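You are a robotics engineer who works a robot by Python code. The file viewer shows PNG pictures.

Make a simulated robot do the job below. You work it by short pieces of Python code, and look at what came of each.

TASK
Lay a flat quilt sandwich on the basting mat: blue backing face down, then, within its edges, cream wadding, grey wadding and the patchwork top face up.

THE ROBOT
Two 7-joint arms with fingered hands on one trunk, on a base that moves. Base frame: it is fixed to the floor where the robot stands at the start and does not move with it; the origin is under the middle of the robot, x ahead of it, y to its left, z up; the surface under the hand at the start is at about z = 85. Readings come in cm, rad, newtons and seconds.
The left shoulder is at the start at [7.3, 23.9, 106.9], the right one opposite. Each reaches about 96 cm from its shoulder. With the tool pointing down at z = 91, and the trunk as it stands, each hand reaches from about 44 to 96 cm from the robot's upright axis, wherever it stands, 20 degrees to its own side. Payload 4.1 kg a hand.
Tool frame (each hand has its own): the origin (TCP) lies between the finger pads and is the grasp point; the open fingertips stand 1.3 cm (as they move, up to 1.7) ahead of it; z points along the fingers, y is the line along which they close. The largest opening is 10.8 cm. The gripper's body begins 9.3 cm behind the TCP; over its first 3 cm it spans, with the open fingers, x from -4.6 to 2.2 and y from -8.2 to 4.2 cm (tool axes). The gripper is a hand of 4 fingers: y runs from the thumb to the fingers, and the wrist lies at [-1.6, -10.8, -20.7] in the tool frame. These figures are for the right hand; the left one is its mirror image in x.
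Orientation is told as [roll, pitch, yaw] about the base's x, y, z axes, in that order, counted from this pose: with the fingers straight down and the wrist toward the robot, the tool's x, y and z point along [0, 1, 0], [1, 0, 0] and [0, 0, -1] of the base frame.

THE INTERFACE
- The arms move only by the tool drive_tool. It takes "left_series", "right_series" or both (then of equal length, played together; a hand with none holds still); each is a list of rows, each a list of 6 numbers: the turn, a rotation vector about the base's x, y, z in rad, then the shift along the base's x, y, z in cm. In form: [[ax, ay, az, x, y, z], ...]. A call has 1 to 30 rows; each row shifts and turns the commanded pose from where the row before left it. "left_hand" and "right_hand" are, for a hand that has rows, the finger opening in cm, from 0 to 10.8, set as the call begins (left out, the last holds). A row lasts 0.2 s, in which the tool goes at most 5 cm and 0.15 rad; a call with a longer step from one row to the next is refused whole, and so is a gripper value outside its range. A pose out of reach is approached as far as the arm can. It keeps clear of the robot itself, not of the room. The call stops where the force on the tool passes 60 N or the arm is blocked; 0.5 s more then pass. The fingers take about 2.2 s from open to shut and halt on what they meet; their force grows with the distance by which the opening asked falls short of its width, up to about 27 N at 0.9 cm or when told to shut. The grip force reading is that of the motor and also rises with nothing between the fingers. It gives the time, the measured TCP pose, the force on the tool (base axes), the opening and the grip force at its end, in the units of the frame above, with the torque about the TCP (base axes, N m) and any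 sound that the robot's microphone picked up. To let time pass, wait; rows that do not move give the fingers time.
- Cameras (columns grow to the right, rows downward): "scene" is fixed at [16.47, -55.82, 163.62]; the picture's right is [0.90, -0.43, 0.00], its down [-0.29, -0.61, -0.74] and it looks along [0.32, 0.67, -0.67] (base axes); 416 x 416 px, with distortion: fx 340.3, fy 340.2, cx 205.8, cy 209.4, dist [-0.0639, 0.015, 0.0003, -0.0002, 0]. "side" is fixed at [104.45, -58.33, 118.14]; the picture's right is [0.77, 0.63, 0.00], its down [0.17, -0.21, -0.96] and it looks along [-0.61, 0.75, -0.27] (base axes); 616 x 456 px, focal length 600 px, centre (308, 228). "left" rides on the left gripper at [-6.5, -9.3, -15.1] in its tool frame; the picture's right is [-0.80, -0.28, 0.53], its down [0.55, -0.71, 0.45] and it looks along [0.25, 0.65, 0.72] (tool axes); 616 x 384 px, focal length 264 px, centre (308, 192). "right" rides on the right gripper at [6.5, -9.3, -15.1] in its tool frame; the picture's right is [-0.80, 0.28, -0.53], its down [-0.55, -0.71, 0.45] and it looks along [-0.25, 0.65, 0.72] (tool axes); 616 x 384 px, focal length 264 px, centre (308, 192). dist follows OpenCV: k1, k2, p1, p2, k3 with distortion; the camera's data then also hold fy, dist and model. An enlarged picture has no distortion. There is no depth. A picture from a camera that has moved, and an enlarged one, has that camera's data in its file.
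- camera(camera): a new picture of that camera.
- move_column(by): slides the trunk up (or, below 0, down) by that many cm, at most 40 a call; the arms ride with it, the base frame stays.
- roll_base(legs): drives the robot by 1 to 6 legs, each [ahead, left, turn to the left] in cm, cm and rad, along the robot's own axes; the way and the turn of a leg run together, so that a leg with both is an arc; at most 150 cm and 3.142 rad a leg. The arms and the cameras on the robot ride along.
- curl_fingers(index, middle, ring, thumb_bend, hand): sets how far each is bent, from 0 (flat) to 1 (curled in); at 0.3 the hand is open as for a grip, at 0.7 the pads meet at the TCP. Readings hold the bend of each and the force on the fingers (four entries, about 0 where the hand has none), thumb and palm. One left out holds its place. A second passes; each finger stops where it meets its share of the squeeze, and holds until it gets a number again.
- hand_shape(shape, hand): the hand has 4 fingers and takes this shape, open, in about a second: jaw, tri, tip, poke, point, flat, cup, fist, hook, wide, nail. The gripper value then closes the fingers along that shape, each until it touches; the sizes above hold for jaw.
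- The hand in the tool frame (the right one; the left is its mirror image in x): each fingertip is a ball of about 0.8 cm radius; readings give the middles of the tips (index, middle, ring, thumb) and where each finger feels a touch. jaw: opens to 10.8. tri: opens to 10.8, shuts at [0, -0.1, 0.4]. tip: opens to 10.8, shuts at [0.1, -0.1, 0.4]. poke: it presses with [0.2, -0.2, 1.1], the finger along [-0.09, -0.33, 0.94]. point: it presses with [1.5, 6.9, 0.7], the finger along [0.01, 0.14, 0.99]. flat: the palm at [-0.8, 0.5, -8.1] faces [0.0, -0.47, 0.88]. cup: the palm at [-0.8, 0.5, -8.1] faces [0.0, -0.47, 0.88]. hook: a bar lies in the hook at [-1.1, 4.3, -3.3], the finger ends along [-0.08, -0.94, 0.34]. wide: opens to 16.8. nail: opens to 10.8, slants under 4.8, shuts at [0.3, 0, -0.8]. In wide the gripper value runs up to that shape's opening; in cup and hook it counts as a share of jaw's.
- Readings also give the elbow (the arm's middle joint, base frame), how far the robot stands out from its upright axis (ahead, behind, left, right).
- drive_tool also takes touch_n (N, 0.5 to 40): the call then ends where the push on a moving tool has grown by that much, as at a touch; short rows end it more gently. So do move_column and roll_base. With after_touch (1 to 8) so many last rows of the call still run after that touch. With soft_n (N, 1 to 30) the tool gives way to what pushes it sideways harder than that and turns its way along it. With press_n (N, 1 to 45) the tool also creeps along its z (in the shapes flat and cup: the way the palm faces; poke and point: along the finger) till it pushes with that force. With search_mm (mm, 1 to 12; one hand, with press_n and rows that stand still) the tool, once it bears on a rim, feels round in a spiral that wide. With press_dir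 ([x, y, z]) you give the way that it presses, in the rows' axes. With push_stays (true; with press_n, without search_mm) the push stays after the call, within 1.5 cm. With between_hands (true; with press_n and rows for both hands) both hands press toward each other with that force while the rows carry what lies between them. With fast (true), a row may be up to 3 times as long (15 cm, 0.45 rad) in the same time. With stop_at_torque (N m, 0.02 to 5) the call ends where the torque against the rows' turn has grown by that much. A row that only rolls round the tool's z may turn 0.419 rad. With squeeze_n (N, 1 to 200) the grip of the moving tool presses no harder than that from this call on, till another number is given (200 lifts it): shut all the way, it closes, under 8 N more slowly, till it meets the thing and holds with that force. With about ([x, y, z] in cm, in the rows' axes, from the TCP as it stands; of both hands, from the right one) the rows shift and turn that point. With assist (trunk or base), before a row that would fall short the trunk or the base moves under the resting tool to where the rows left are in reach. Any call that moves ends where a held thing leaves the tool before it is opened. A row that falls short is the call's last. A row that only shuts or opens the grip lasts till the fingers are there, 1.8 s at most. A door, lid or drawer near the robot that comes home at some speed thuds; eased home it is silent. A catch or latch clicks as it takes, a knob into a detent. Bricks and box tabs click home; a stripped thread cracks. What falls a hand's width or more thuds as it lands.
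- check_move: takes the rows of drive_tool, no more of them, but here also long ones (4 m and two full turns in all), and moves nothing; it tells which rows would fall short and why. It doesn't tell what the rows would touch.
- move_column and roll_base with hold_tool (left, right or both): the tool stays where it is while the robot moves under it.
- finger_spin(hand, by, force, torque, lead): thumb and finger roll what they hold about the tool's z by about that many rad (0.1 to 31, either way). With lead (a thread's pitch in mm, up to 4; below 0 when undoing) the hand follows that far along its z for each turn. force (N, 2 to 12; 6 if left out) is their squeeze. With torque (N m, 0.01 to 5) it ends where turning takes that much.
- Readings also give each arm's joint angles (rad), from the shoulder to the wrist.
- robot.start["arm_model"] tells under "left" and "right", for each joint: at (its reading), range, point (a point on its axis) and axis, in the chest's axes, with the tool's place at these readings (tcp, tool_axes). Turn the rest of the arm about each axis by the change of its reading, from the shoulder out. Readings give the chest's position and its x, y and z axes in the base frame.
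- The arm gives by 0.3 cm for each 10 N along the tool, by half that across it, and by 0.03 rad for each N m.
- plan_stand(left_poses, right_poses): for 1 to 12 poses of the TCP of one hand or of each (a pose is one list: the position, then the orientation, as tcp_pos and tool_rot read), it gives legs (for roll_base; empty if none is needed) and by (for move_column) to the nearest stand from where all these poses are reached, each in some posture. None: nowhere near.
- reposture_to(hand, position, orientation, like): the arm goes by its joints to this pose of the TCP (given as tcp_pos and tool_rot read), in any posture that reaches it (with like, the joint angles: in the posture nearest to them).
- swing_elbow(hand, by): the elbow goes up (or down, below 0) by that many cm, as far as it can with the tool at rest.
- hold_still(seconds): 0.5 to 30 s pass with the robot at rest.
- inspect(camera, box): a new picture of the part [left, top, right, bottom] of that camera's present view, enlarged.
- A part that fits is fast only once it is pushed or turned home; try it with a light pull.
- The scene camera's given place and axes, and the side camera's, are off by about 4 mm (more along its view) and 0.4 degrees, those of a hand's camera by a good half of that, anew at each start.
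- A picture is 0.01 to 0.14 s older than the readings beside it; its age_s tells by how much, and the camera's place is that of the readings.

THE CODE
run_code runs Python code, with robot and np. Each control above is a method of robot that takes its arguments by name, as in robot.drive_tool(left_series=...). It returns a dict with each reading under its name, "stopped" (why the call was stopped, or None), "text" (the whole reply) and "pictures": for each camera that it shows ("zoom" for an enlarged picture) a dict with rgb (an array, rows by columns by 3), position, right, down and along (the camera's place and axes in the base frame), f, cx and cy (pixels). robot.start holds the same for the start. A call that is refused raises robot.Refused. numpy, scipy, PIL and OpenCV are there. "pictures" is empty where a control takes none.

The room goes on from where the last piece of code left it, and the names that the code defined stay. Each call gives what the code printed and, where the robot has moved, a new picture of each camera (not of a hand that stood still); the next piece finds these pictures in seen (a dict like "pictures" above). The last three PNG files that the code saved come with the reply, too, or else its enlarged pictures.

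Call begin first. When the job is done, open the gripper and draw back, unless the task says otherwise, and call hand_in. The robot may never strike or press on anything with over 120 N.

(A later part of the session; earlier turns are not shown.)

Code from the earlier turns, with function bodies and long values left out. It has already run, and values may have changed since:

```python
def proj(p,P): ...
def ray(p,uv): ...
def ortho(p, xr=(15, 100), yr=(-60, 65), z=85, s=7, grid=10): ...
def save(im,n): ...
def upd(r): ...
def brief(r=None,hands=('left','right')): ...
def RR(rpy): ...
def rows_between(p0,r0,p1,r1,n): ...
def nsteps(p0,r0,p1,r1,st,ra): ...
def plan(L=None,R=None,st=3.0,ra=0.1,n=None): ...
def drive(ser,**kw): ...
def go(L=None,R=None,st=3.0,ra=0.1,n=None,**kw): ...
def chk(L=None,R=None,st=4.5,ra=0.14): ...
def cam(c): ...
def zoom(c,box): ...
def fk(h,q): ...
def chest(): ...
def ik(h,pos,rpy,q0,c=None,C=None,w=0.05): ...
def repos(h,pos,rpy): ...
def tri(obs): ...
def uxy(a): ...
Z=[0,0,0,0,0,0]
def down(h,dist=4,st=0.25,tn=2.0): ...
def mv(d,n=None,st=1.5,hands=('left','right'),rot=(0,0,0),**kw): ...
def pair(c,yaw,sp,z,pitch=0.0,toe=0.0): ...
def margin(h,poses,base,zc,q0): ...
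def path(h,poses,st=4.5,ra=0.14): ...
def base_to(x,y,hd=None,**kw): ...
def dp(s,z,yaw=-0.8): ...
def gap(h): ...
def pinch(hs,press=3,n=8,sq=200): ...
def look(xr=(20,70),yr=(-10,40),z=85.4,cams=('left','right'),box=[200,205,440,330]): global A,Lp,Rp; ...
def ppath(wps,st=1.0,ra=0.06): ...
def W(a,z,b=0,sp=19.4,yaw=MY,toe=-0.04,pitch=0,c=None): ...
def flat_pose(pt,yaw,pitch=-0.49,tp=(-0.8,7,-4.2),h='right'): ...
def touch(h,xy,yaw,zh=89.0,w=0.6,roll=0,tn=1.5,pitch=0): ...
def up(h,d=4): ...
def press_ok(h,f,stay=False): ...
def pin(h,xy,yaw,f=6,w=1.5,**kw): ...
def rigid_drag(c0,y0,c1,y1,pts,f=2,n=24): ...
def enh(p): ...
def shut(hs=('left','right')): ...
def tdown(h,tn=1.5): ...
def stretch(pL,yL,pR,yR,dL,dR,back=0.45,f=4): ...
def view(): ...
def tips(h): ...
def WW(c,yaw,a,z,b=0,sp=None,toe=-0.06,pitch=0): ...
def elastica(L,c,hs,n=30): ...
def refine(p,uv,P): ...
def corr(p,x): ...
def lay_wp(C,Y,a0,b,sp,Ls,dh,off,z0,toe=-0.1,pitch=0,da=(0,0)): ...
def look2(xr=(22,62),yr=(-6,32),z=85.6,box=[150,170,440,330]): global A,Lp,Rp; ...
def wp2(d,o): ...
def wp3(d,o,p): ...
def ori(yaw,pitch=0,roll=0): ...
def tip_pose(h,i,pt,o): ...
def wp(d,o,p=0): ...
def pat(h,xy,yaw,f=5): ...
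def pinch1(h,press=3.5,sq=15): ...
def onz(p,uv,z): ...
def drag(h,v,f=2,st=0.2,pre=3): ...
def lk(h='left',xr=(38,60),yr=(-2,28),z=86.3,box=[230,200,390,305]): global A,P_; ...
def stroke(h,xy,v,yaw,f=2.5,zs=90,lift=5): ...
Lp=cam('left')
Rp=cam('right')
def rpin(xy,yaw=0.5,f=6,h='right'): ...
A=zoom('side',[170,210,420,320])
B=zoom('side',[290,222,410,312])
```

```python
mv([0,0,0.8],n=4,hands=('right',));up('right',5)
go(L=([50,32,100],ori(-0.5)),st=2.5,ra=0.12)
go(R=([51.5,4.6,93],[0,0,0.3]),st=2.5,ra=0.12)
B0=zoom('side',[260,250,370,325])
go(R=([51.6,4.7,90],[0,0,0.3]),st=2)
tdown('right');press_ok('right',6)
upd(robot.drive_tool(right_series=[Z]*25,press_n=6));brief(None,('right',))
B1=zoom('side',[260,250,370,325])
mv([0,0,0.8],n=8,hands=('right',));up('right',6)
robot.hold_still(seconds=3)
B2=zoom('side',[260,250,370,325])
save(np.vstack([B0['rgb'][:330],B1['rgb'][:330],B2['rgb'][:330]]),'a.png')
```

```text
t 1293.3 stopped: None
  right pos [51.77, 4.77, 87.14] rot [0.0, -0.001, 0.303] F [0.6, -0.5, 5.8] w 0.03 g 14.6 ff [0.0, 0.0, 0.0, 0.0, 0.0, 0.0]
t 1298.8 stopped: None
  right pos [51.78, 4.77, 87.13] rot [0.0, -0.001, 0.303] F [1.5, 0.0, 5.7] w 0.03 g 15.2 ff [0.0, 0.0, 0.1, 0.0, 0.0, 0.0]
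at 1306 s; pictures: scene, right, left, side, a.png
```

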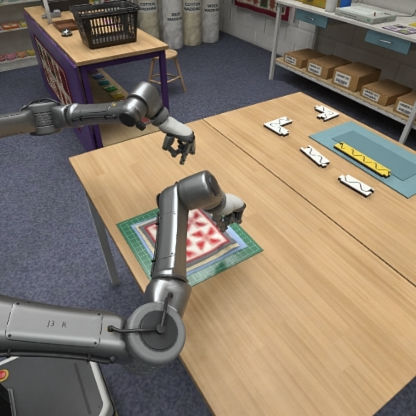

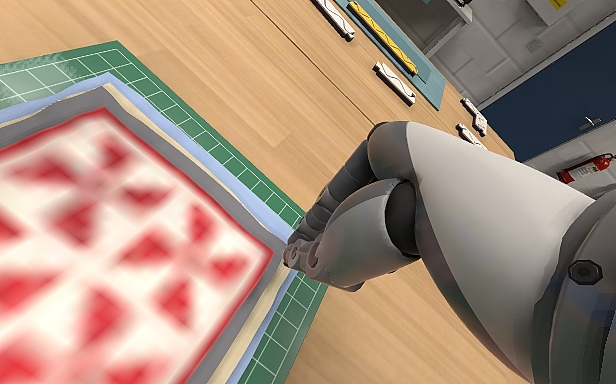

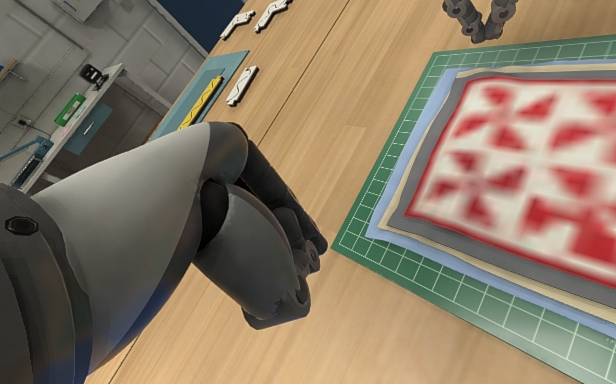

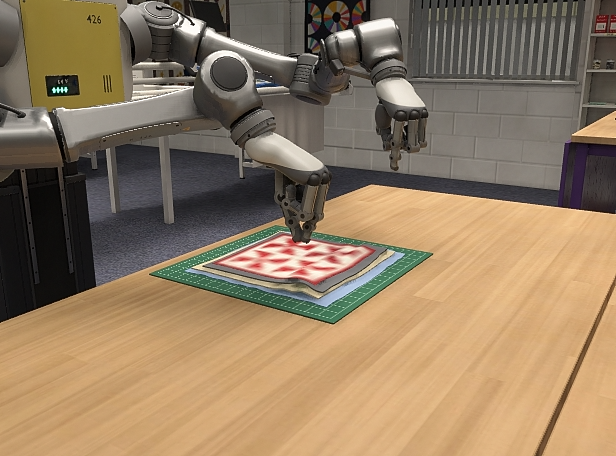

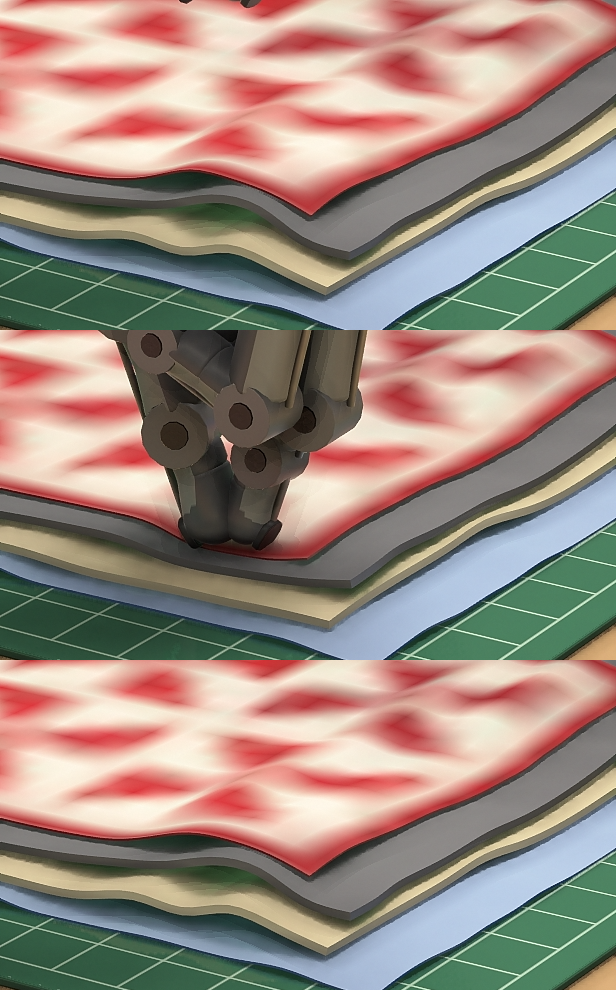

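```python
go(L=([40,30,104],[0,0,-0.2]),R=([42,-2,104],[0,0,0.2]),st=2.5,ra=0.12)
upd(robot.hand_shape(shape='jaw',hand='left'));upd(robot.hand_shape(shape='jaw',hand='right'))
upd(robot.drive_tool(left_series=[Z]*3,right_series=[Z]*3,left_hand=9,right_hand=9,squeeze_n=200))
go(L=([36,34,108],[0,0.3,0.0]),R=([38,-6,108],[0,0.3,0.1]),st=2.5,ra=0.12);brief()
Lp=cam('left');Rp=cam('right')
def zb(h,p):
    uv,_=proj(p,np.array([[x,y,85.5] for x,y in [(59,31),(61,-1),(29,-3),(26,28)]]))
    lo=np.maximum(uv.min(0),0);hi=np.minimum(uv.max(0),[616,384]);return zoom(h,[*lo,*hi])
Zl=zb('left',Lp);Zr=zb('right',Rp)
save(np.hstack([ortho(p,(24,63),(-6,33),z=85.6,s=16,grid=5) for p in (Zl,Zr)]),'o.png')
save(np.vstack([Zl['rgb'],Zr['rgb']]),'b.png')
```

```text
t 1312.0 stopped: None
  left pos [35.97, 34.04, 107.89] rot [-0.006, 0.298, -0.001] F [-0.3, -0.8, 0.9] w 9.17 g 0.0 ff [0.0, 0.0, 0.0, 0.0, 0.0, 0.0]
  right pos [37.95, -6.12, 108.06] rot [-0.001, 0.304, 0.101] F [0.9, -0.1, 0.1] w 8.99 g 0.2 ff [0.0, 0.1, 0.1, 0.0, 0.0, 0.1]
at 1312 s; pictures: scene, right, left, side, o.png, b.png
```

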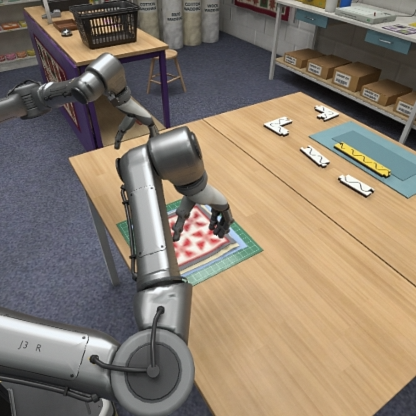

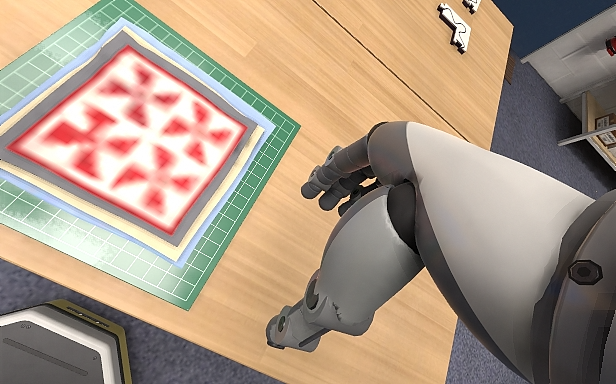

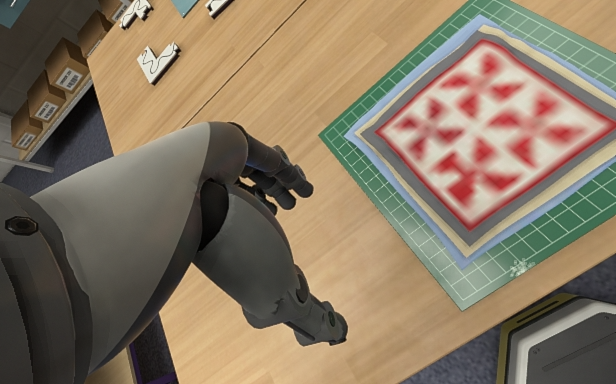

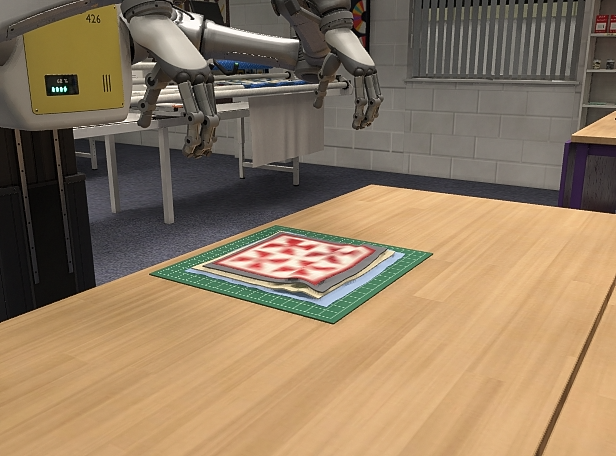

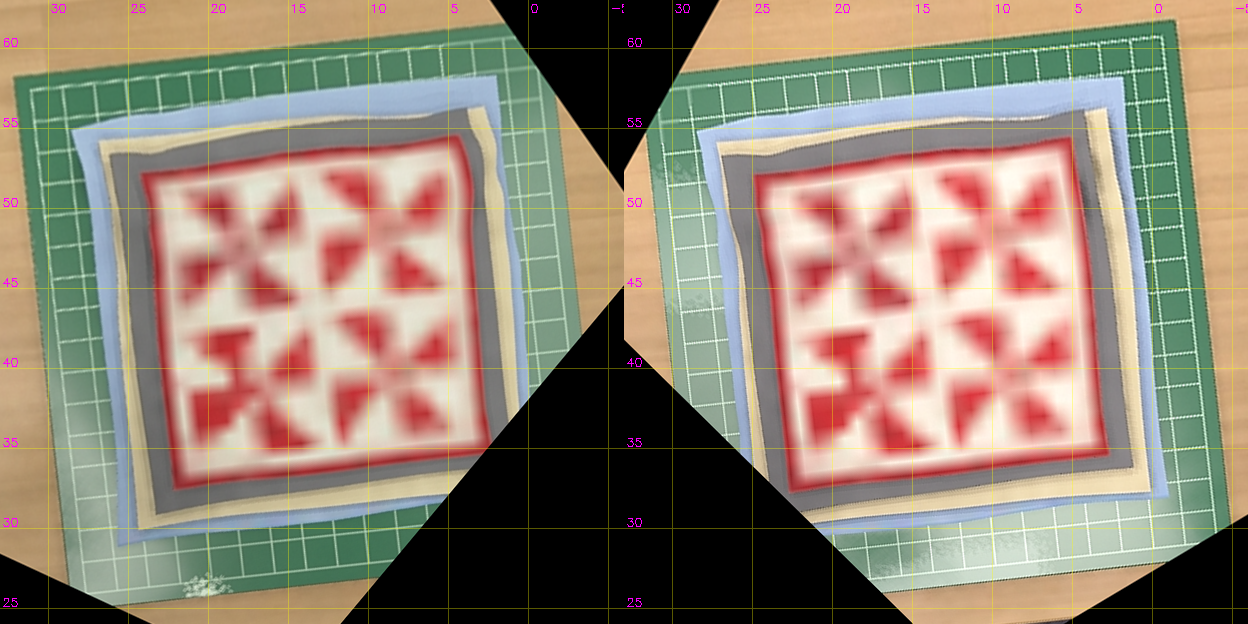

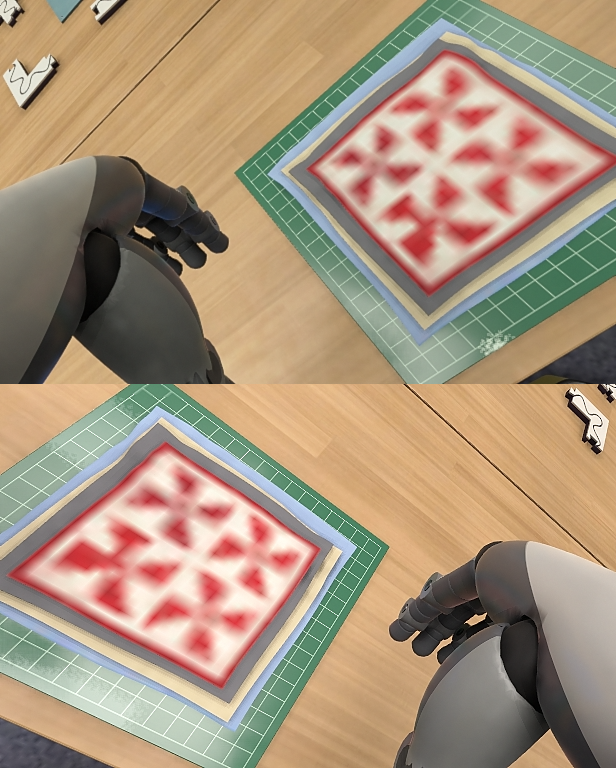

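```python
uv,_=proj(Rp,np.array([[x,y,85.5] for x,y in [(36,-2),(36,12),(28,12),(29,-2)]]))
lo=np.maximum(uv.min(0),0);hi=np.minimum(uv.max(0),[616,384]);Zr=zoom('right',[*lo,*hi])
save(ortho(Zr,(28,37),(-2,14),z=85.5,s=50,grid=1),'o.png')
go(L=([32,44,110],[0,0,0.2]),R=([35,-24,110],[0,0,0.0]),st=2.5,ra=0.12);brief()
robot.hold_still(seconds=3)
sc=cam('scene');s0=robot.start['pictures']['scene']
save(np.hstack([s0['rgb'],sc['rgb']]),'b.png')
A=zoom('side',[140,205,440,335]);save(A['rgb'],'a.png')
```

```text
t 1314.1 stopped: None
  left pos [31.99, 44.05, 110.08] rot [0.003, -0.003, 0.195] F [0.2, -0.9, -0.3] w 9.17 g 0.1 ff [0.1, 0.1, 0.0, 0.0, 0.0, 0.0]
  right pos [34.95, -23.8, 109.82] rot [0.006, -0.007, -0.001] F [0.7, -0.4, 0.3] w 8.99 g 0.1 ff [0.0, 0.0, 0.0, 0.0, 0.0, 0.0]
at 1317 s; pictures: scene, right, left, side, o.png, b.png, a.png
```

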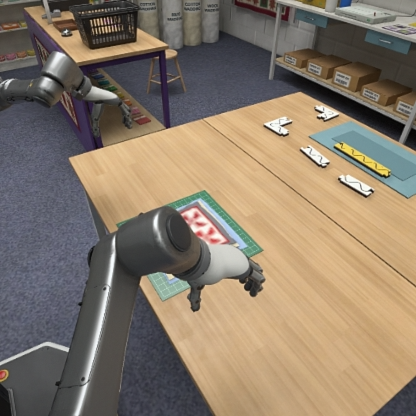

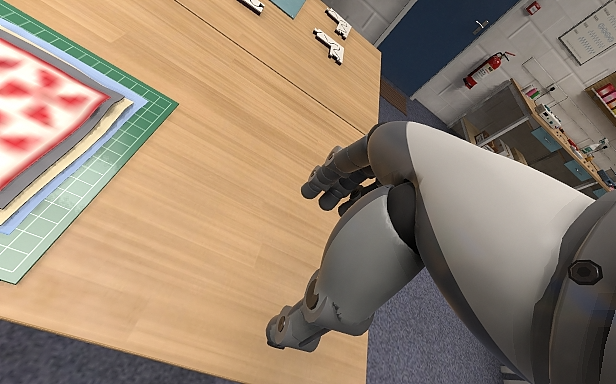

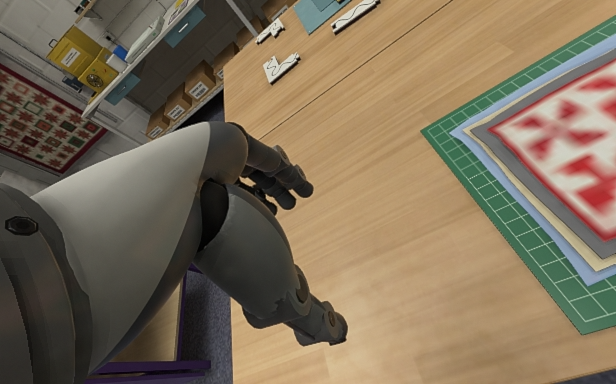

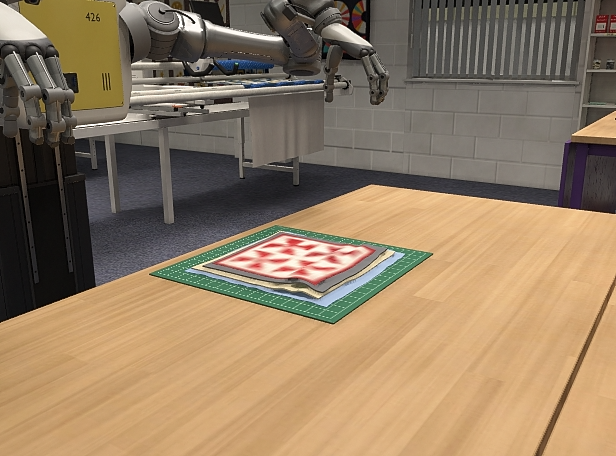

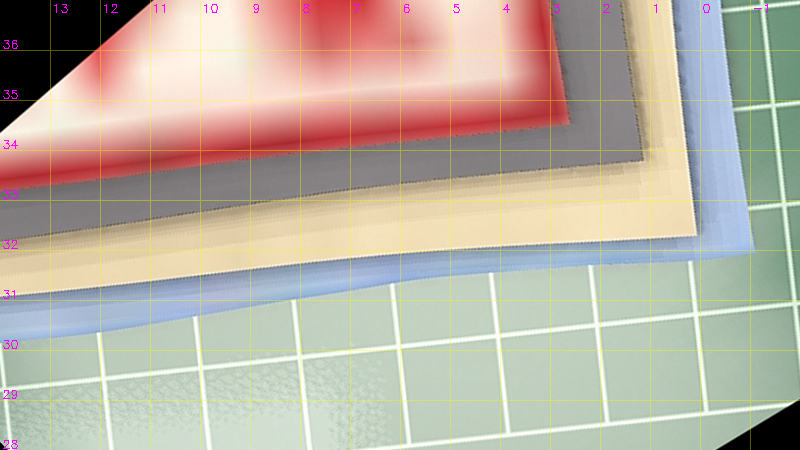

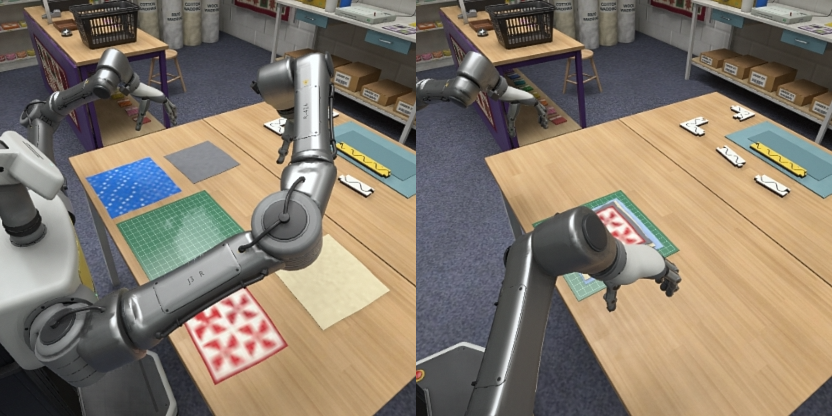

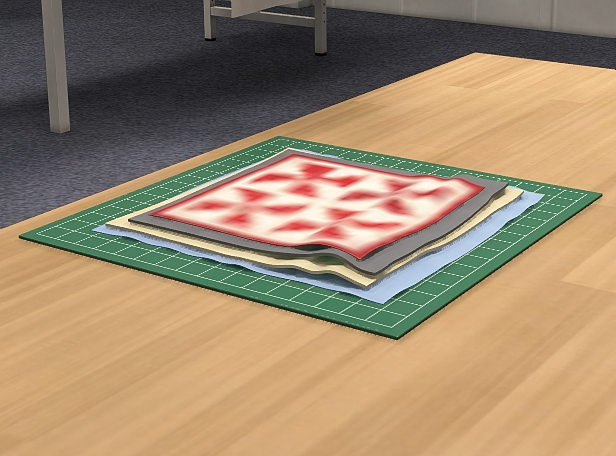

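Request:
hand_in()

```text
Handed in.
```

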